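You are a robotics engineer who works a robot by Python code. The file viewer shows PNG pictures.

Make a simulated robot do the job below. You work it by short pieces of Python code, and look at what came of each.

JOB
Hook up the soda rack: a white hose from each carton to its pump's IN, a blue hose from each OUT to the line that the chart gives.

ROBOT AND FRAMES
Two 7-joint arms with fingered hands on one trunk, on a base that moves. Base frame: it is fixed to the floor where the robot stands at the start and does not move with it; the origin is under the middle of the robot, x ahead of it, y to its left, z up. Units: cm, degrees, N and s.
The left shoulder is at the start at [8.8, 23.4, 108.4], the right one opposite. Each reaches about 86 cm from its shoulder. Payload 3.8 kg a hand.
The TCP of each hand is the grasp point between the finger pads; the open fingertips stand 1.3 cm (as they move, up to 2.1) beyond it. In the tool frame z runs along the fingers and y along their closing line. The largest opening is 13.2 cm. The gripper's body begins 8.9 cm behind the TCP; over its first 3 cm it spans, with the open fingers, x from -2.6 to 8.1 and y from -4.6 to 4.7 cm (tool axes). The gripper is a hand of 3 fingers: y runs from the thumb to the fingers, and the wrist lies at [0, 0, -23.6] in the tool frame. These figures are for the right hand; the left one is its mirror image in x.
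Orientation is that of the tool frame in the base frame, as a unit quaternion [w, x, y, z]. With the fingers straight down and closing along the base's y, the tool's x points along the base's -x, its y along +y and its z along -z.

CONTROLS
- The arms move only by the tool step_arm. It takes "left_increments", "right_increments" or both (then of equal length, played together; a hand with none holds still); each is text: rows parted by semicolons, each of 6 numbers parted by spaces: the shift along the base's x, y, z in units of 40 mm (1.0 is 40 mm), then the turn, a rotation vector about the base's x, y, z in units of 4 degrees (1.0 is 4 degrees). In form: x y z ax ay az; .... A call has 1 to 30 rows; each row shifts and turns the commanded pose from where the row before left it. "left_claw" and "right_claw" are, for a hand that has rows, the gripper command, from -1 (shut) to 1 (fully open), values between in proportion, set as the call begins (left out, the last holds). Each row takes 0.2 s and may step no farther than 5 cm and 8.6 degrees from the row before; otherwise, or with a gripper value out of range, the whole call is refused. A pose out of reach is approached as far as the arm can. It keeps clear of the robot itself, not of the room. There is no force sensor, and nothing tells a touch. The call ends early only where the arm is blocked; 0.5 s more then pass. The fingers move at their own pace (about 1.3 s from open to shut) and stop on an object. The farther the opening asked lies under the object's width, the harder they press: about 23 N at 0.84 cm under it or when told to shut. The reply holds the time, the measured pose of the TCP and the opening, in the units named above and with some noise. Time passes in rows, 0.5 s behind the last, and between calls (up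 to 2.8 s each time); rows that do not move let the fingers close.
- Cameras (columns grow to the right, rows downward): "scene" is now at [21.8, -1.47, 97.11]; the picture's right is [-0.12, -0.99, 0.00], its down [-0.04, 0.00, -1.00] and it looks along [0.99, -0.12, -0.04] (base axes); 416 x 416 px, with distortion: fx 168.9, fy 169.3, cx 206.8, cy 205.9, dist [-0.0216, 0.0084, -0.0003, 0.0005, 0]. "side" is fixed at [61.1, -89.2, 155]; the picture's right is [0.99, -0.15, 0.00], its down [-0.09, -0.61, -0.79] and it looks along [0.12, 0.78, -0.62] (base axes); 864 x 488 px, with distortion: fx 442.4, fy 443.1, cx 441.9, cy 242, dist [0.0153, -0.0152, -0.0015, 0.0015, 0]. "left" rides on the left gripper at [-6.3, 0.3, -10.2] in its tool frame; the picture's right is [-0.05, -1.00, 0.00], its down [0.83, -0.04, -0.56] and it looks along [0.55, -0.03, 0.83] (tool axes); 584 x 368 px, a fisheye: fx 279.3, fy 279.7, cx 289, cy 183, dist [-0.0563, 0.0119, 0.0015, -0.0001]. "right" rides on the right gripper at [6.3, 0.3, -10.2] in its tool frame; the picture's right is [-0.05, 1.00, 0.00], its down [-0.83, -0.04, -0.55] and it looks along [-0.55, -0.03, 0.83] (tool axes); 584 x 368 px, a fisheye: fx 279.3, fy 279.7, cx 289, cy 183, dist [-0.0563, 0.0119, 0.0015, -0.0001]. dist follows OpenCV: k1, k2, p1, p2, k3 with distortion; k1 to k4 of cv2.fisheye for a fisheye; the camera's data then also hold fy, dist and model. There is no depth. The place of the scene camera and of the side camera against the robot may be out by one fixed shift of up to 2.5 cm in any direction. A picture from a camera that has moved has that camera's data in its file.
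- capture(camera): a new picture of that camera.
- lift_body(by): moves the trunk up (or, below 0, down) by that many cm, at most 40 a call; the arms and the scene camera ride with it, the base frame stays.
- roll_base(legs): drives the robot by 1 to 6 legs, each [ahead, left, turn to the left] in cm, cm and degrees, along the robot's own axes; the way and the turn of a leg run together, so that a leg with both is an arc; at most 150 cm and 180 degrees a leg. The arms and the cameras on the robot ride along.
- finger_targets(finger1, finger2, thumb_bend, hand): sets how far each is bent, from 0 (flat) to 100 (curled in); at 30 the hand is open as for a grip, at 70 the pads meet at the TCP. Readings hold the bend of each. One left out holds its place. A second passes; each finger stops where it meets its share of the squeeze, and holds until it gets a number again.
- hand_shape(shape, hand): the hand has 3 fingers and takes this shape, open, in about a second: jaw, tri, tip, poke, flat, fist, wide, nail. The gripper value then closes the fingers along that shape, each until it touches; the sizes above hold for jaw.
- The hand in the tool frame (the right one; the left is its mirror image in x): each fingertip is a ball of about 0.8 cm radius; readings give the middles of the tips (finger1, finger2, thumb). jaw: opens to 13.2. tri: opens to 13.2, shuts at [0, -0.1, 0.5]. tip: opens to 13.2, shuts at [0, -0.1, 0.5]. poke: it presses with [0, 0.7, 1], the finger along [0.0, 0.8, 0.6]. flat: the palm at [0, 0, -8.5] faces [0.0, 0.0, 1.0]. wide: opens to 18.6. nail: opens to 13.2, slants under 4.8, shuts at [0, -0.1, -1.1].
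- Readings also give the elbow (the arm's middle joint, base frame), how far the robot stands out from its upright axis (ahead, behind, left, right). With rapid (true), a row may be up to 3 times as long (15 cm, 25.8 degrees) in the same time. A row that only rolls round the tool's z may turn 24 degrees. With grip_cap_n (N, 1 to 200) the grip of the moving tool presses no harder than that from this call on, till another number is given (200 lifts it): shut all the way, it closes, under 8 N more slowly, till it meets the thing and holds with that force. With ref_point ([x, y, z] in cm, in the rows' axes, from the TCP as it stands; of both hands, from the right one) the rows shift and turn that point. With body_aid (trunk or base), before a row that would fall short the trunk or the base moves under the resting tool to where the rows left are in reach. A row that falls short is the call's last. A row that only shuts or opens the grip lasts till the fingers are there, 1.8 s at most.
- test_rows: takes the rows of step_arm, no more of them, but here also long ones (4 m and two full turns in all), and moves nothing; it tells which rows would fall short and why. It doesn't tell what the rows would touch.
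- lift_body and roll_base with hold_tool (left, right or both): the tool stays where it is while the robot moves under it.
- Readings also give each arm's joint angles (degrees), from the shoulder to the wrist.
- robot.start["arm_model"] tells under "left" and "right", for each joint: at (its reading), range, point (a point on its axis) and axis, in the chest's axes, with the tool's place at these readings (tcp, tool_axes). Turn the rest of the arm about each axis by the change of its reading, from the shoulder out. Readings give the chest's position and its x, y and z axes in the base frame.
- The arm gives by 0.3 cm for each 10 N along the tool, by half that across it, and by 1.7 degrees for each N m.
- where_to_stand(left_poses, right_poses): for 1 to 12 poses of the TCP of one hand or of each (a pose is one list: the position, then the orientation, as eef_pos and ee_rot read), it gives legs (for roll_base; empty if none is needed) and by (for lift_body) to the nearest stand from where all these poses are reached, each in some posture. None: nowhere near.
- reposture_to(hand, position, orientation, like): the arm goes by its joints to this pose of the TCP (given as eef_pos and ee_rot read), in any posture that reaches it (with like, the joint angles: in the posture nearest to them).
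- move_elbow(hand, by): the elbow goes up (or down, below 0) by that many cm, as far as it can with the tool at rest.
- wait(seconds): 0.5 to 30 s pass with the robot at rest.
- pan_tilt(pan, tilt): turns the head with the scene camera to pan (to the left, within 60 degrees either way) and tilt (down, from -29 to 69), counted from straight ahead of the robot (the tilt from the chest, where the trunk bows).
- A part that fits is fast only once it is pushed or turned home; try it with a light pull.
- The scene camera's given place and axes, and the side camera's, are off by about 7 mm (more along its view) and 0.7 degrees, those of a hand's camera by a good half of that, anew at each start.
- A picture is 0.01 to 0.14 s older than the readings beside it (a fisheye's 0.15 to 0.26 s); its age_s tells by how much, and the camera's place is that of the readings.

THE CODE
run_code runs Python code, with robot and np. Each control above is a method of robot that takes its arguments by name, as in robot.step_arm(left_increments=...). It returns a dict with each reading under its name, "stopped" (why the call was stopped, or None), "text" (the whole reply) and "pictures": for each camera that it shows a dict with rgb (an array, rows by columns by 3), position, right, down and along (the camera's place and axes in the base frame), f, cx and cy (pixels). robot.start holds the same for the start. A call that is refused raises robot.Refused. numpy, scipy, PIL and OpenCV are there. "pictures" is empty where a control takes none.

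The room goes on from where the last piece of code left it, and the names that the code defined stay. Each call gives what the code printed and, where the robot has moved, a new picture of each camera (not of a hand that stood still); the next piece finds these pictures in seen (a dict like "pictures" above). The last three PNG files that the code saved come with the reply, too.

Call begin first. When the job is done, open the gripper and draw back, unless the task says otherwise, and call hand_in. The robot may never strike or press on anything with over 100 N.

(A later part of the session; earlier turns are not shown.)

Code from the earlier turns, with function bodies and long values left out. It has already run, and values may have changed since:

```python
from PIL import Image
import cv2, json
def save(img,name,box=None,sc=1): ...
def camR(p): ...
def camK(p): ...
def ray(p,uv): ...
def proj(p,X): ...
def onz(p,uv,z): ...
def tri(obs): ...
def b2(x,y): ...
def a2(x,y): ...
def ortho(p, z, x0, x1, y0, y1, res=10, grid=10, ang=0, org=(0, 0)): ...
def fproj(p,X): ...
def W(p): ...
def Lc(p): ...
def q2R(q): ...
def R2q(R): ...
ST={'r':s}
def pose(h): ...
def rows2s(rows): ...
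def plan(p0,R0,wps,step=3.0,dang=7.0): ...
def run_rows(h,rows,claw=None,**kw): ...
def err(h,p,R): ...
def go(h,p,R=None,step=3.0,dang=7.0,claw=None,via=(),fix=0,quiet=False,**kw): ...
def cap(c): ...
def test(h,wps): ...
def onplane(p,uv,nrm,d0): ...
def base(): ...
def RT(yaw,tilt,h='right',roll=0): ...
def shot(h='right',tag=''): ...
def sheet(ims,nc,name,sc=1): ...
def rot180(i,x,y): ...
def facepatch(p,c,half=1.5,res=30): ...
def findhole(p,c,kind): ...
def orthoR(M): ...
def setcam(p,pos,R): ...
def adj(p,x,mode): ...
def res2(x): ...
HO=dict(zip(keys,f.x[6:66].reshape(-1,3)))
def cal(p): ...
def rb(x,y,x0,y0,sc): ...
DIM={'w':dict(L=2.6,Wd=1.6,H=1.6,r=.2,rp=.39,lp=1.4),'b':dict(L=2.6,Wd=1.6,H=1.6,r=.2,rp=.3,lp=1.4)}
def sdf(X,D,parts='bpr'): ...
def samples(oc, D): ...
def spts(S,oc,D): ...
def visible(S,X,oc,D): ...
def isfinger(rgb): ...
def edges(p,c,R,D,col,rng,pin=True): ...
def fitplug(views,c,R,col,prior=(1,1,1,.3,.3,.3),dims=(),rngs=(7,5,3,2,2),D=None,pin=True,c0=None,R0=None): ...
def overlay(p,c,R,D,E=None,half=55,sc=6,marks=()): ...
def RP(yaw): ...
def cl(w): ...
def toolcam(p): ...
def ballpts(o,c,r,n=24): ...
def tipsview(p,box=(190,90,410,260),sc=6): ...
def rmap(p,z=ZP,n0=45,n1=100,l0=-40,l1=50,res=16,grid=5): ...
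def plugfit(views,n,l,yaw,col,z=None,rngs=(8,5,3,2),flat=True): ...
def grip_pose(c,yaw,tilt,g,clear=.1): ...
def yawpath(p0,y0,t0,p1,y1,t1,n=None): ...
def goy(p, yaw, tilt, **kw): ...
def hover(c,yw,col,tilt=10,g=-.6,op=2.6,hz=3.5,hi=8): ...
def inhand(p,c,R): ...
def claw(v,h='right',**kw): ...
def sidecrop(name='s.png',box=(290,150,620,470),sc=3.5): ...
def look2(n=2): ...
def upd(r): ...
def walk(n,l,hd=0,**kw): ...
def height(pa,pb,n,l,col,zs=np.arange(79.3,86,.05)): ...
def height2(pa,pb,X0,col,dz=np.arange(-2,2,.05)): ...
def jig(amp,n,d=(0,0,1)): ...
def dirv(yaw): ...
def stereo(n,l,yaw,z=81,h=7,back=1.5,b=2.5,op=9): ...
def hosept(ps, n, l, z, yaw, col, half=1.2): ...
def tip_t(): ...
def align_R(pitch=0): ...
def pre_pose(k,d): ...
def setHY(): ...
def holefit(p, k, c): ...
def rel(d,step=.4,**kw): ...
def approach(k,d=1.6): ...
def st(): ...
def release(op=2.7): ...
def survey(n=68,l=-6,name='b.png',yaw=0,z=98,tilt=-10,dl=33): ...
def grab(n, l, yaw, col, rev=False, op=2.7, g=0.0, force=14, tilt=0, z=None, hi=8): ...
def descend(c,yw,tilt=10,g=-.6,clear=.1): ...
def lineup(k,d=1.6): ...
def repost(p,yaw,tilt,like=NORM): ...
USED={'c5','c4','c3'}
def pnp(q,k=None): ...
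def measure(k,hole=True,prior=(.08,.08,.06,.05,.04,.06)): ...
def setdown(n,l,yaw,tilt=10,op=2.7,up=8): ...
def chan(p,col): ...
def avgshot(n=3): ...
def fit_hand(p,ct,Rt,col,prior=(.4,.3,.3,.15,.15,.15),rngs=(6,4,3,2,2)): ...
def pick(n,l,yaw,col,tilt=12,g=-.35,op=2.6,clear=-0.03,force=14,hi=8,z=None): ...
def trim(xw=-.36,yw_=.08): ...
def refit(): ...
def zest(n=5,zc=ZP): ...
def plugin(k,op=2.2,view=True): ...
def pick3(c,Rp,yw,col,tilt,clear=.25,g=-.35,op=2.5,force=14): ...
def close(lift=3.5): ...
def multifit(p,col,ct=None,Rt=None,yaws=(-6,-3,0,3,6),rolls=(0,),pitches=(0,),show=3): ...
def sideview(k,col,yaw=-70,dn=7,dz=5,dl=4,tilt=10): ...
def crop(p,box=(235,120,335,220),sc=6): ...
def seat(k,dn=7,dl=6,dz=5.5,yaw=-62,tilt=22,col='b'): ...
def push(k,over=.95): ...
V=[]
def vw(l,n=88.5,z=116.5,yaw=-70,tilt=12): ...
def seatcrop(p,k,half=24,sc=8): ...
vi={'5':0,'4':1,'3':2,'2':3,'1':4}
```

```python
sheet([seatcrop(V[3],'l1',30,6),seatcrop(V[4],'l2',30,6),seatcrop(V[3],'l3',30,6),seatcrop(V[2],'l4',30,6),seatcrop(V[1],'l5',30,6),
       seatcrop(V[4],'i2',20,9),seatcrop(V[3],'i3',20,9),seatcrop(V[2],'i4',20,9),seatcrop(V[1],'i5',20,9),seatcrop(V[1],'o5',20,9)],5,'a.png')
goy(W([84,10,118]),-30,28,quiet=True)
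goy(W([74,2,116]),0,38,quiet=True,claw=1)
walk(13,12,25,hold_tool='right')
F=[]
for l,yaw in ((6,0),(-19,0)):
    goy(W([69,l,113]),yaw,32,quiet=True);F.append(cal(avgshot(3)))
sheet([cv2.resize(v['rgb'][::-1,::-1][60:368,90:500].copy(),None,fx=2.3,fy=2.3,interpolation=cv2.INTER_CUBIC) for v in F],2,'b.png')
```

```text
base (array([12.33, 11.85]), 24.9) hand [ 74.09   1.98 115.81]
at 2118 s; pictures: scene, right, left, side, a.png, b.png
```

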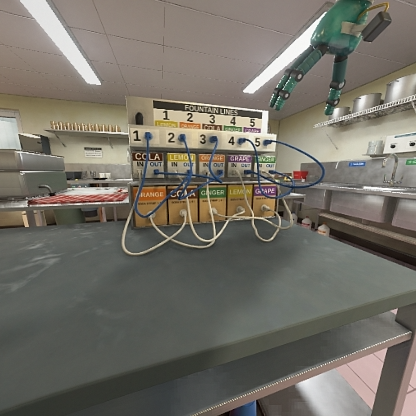

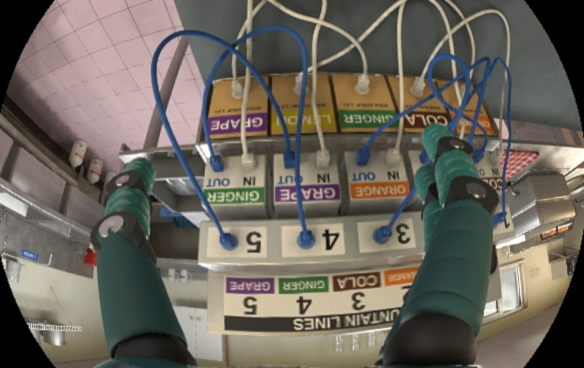

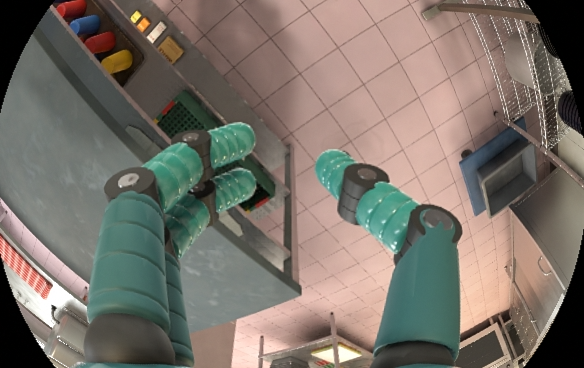

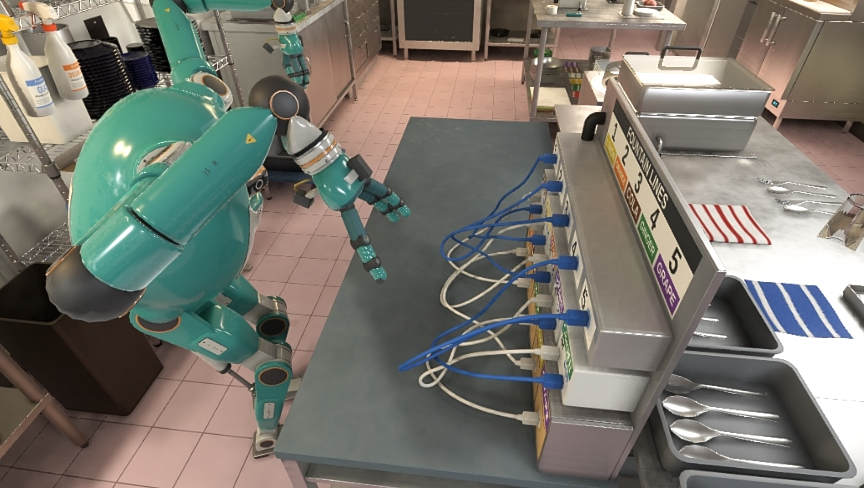

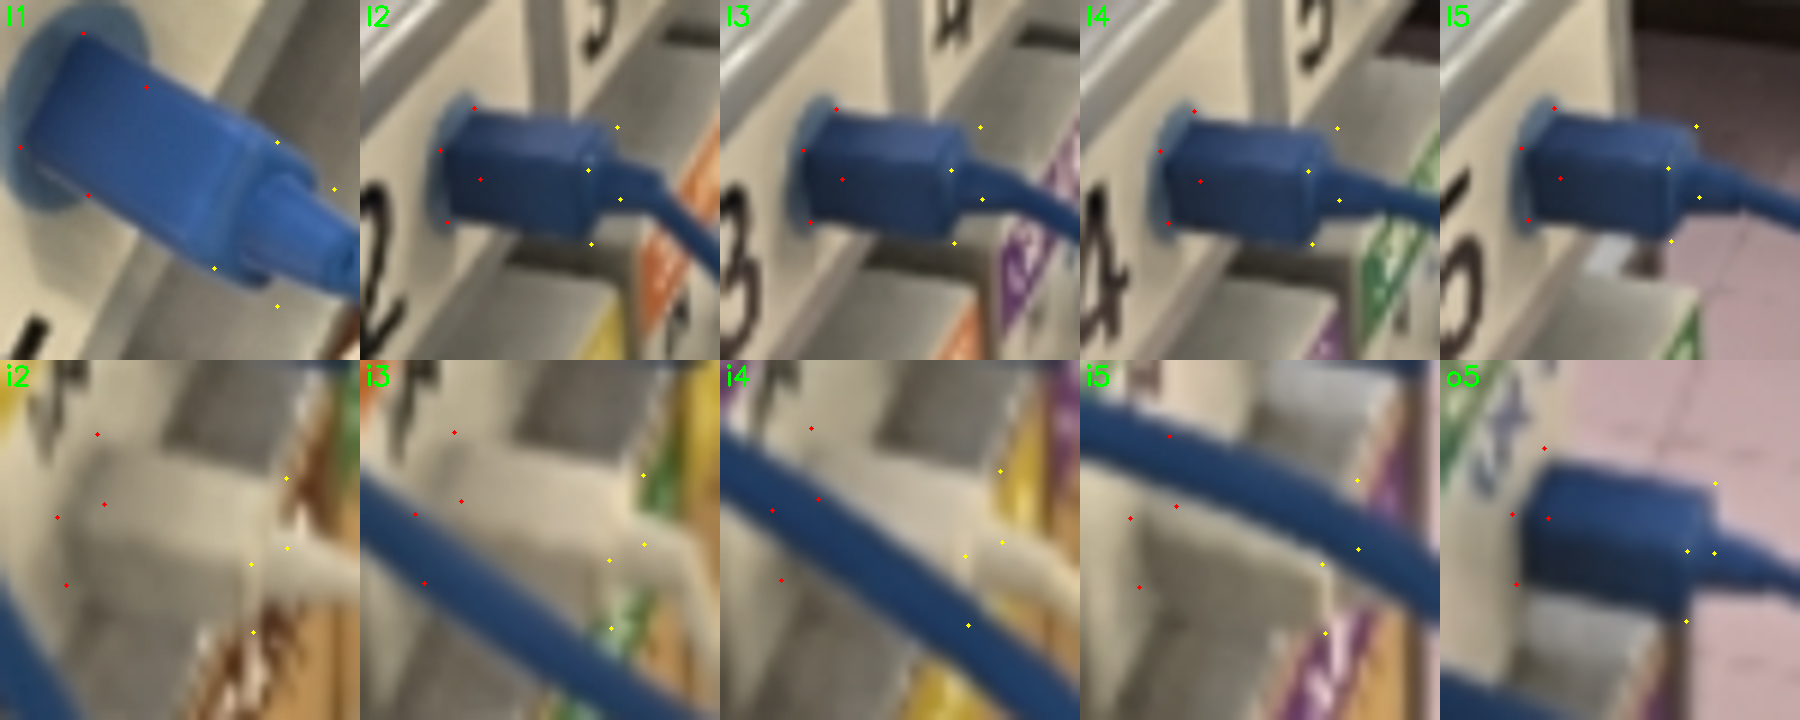

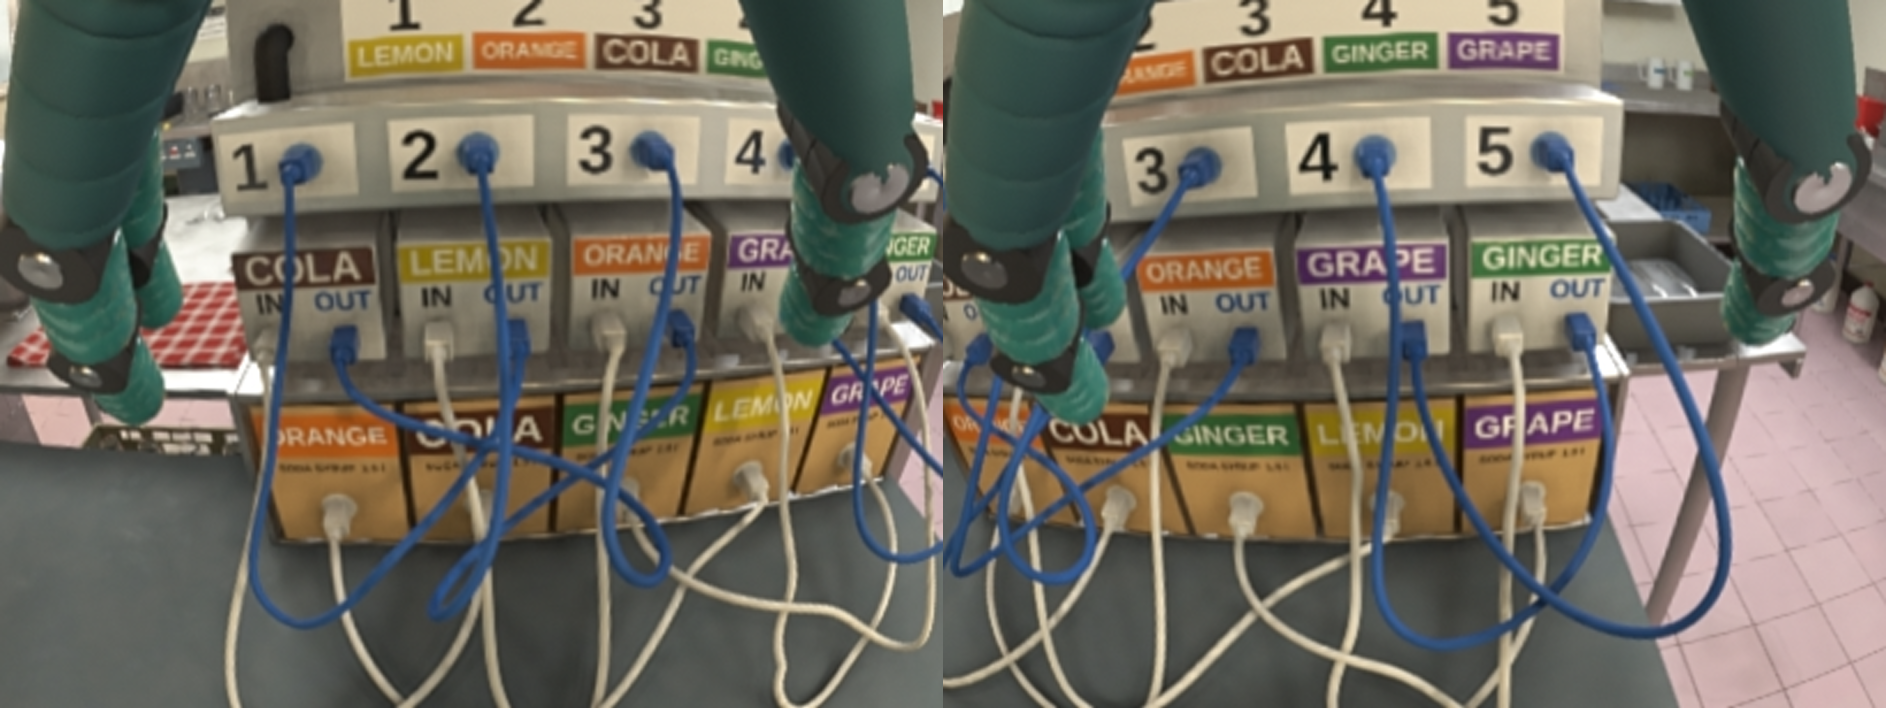

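```python
F=[]
for l in (-15,8):
    goy(W([65,l,101]),0,14,quiet=True);F.append(cal(avgshot(3)))
sheet([cv2.resize(v['rgb'][::-1,::-1][20:330,110:480].copy(),None,fx=2.6,fy=2.6,interpolation=cv2.INTER_CUBIC) for v in F[::-1]],2,'b.png')
```

```text
at 2124 s; pictures: scene, right, side, b.png
```

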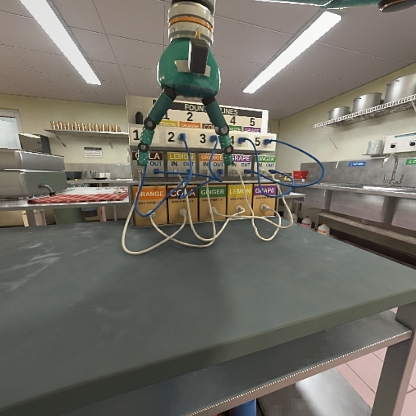

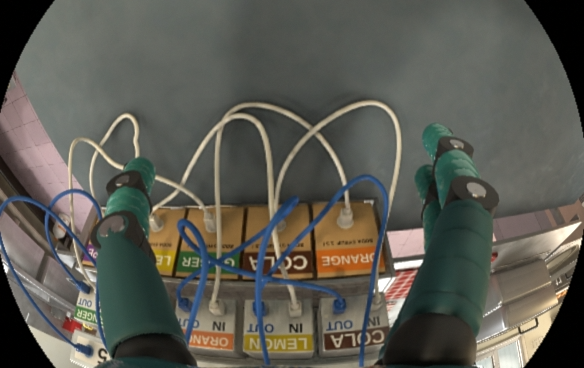

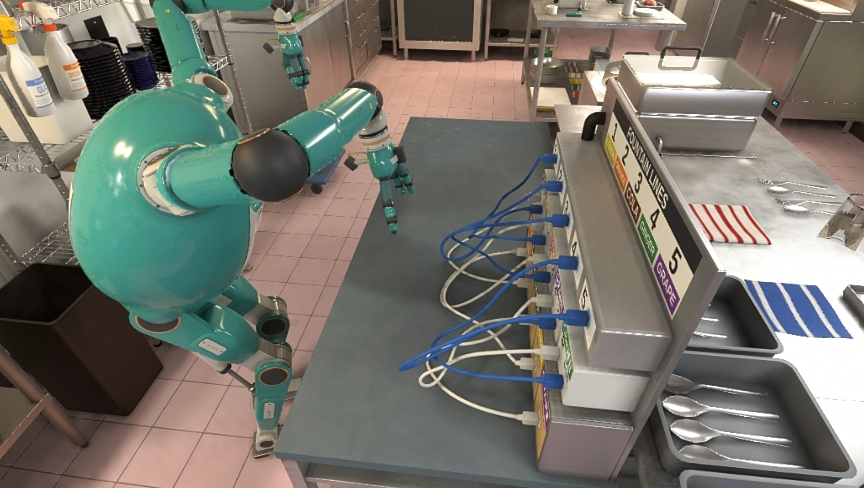

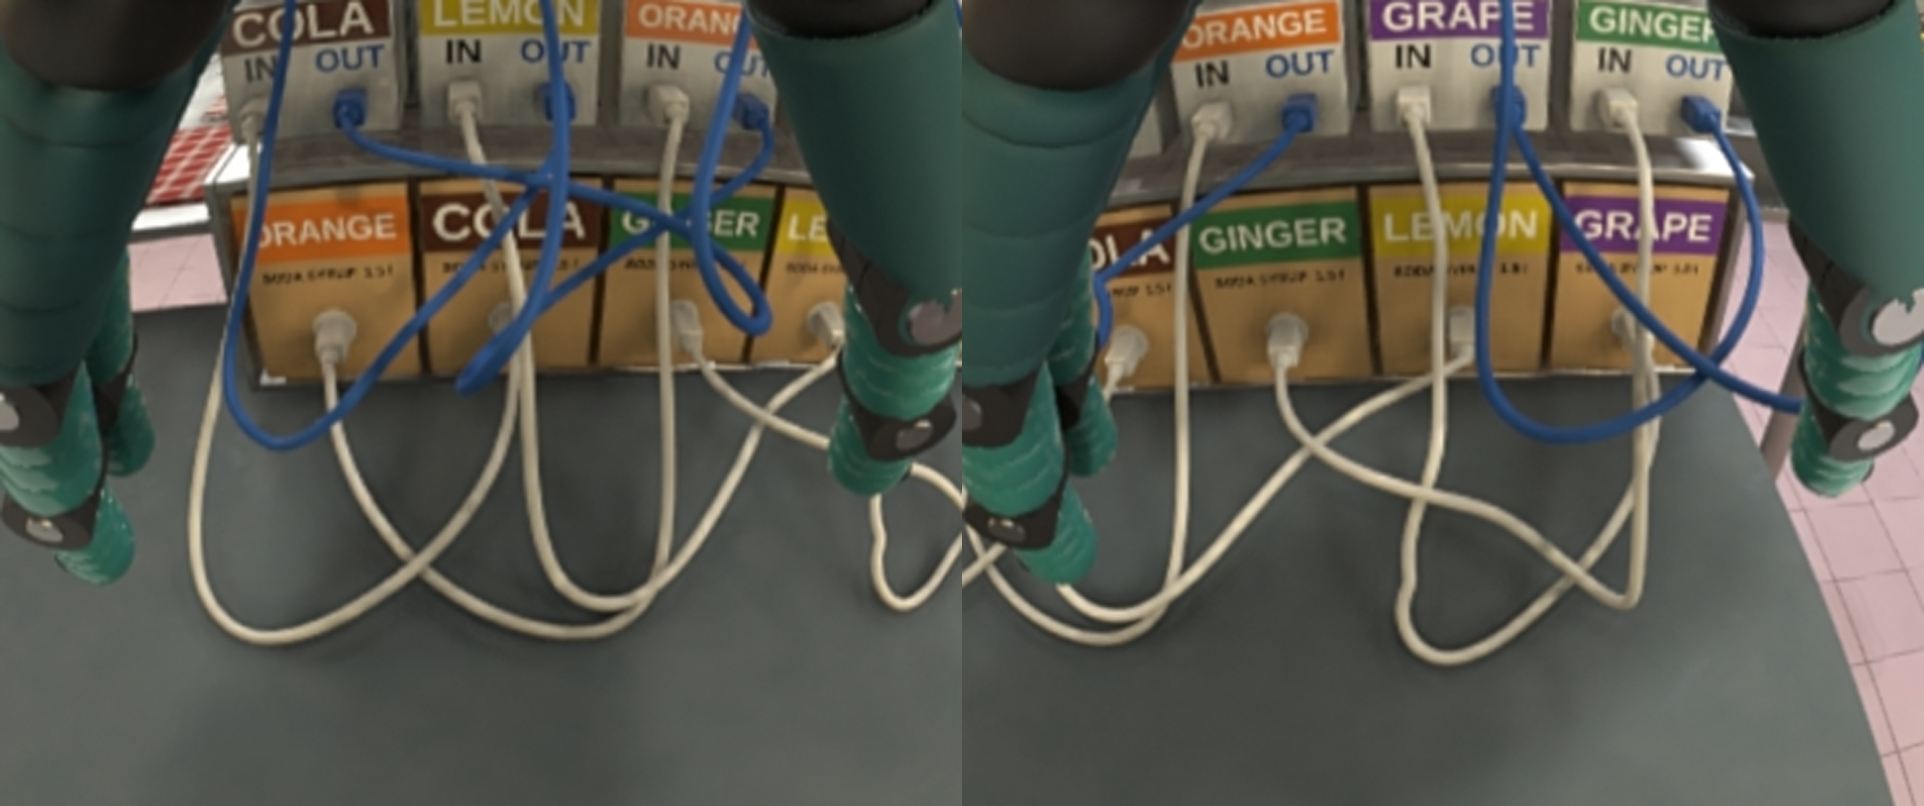

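```python
goy(W([56,-8,104]),10,20,claw=1)
r=upd(robot.step_arm(left_increments='0 0 0 0 0 0',left_claw=1))
upd(robot.wait(seconds=5))
print(ST['r']['left_gripper_width'],ST['r']['right_gripper_width'],Lc(pose('right')[0]),Lc(pose('left')[0]))
ps=cap('side');p0=robot.start['pictures']['side']
sheet([p0['rgb'],ps['rgb']],1,'a.png',1.3)
```

```text
!! right hand out of reach, approached as far as the arm can: row 7 (row 7: joint 2, 4 at its end (1 is at the shoulder); short by 1.0 cm and 1.0 degrees)
go right rackpos [ 56.58  -7.22 103.98] err [-0.76 -0.61  0.02] [-0.31 -0.52  0.25] w 13.13 j [67.3, 146.3, -32.5, 143.7, 120.5, -59.3, -39.9]
13.2 13.13 [ 56.55  -7.18 104.  ] [ 21.28  66.32 106.16]
at 2134 s; pictures: scene, right, left, side, a.png
```

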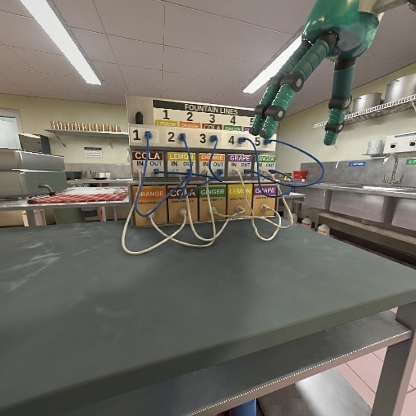

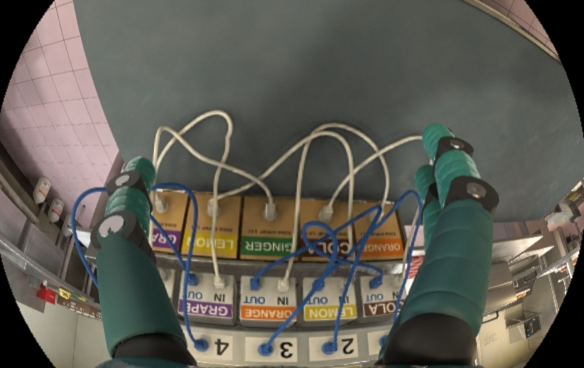

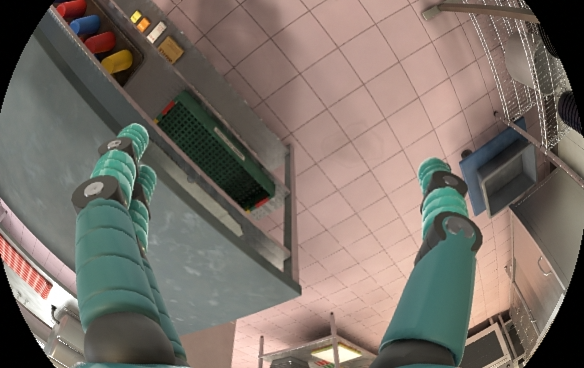

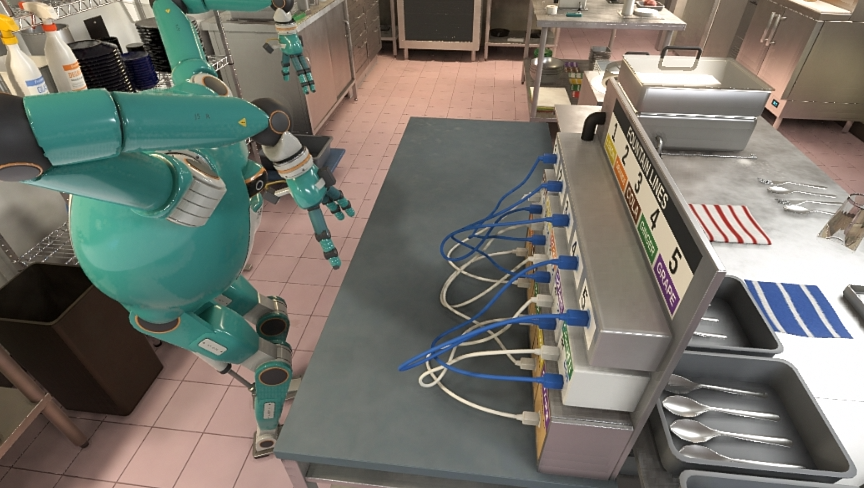

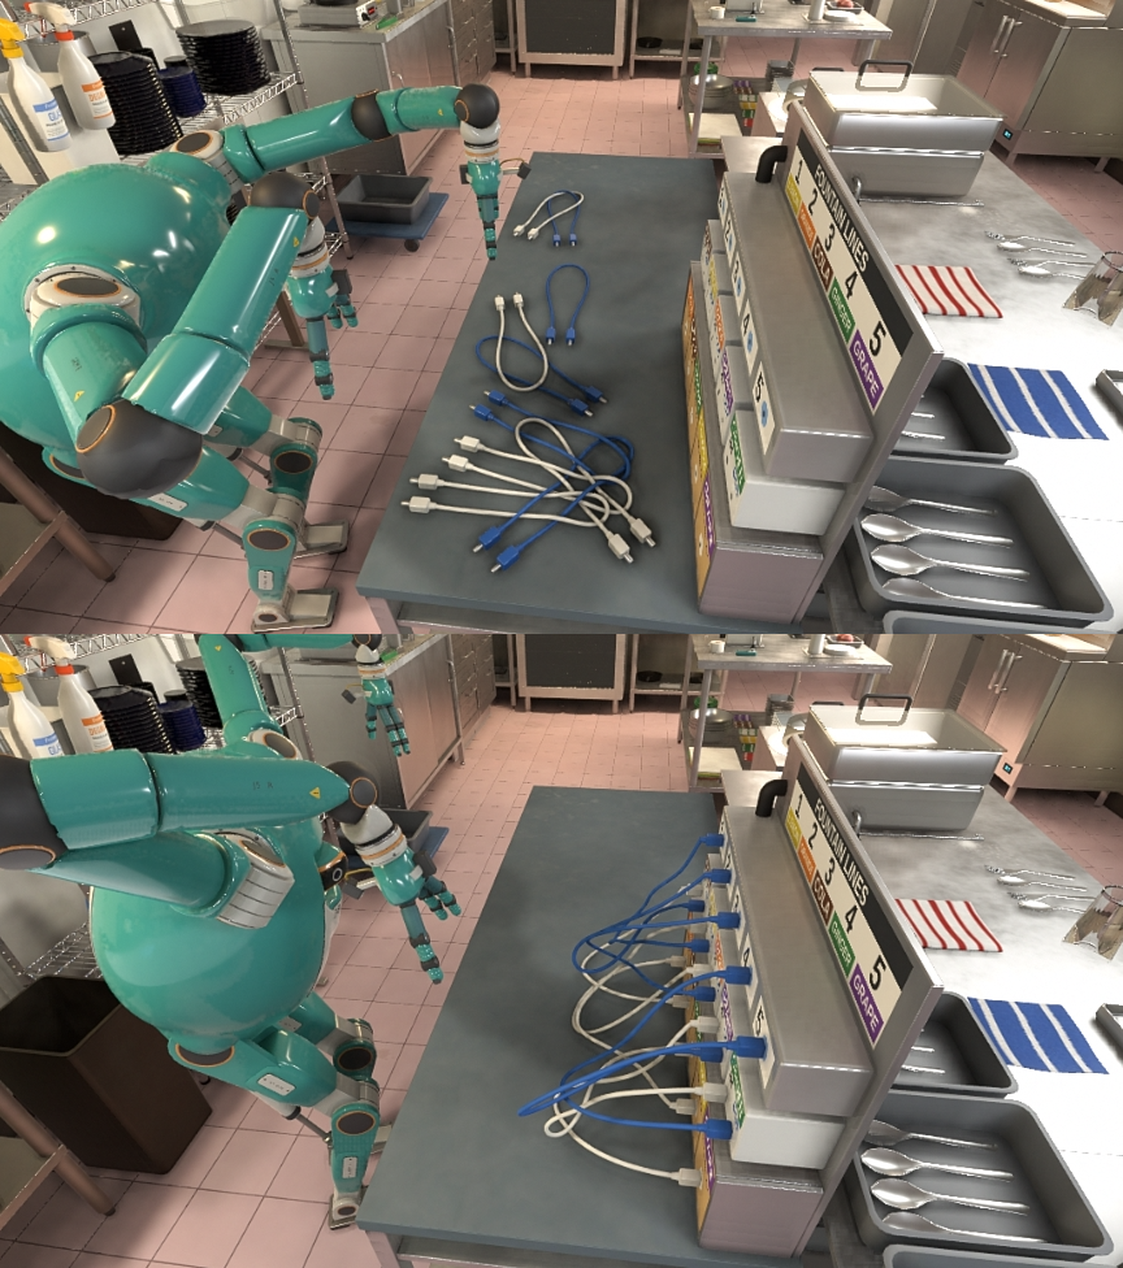

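Request:
hand_in()

```text
Handed in.
```

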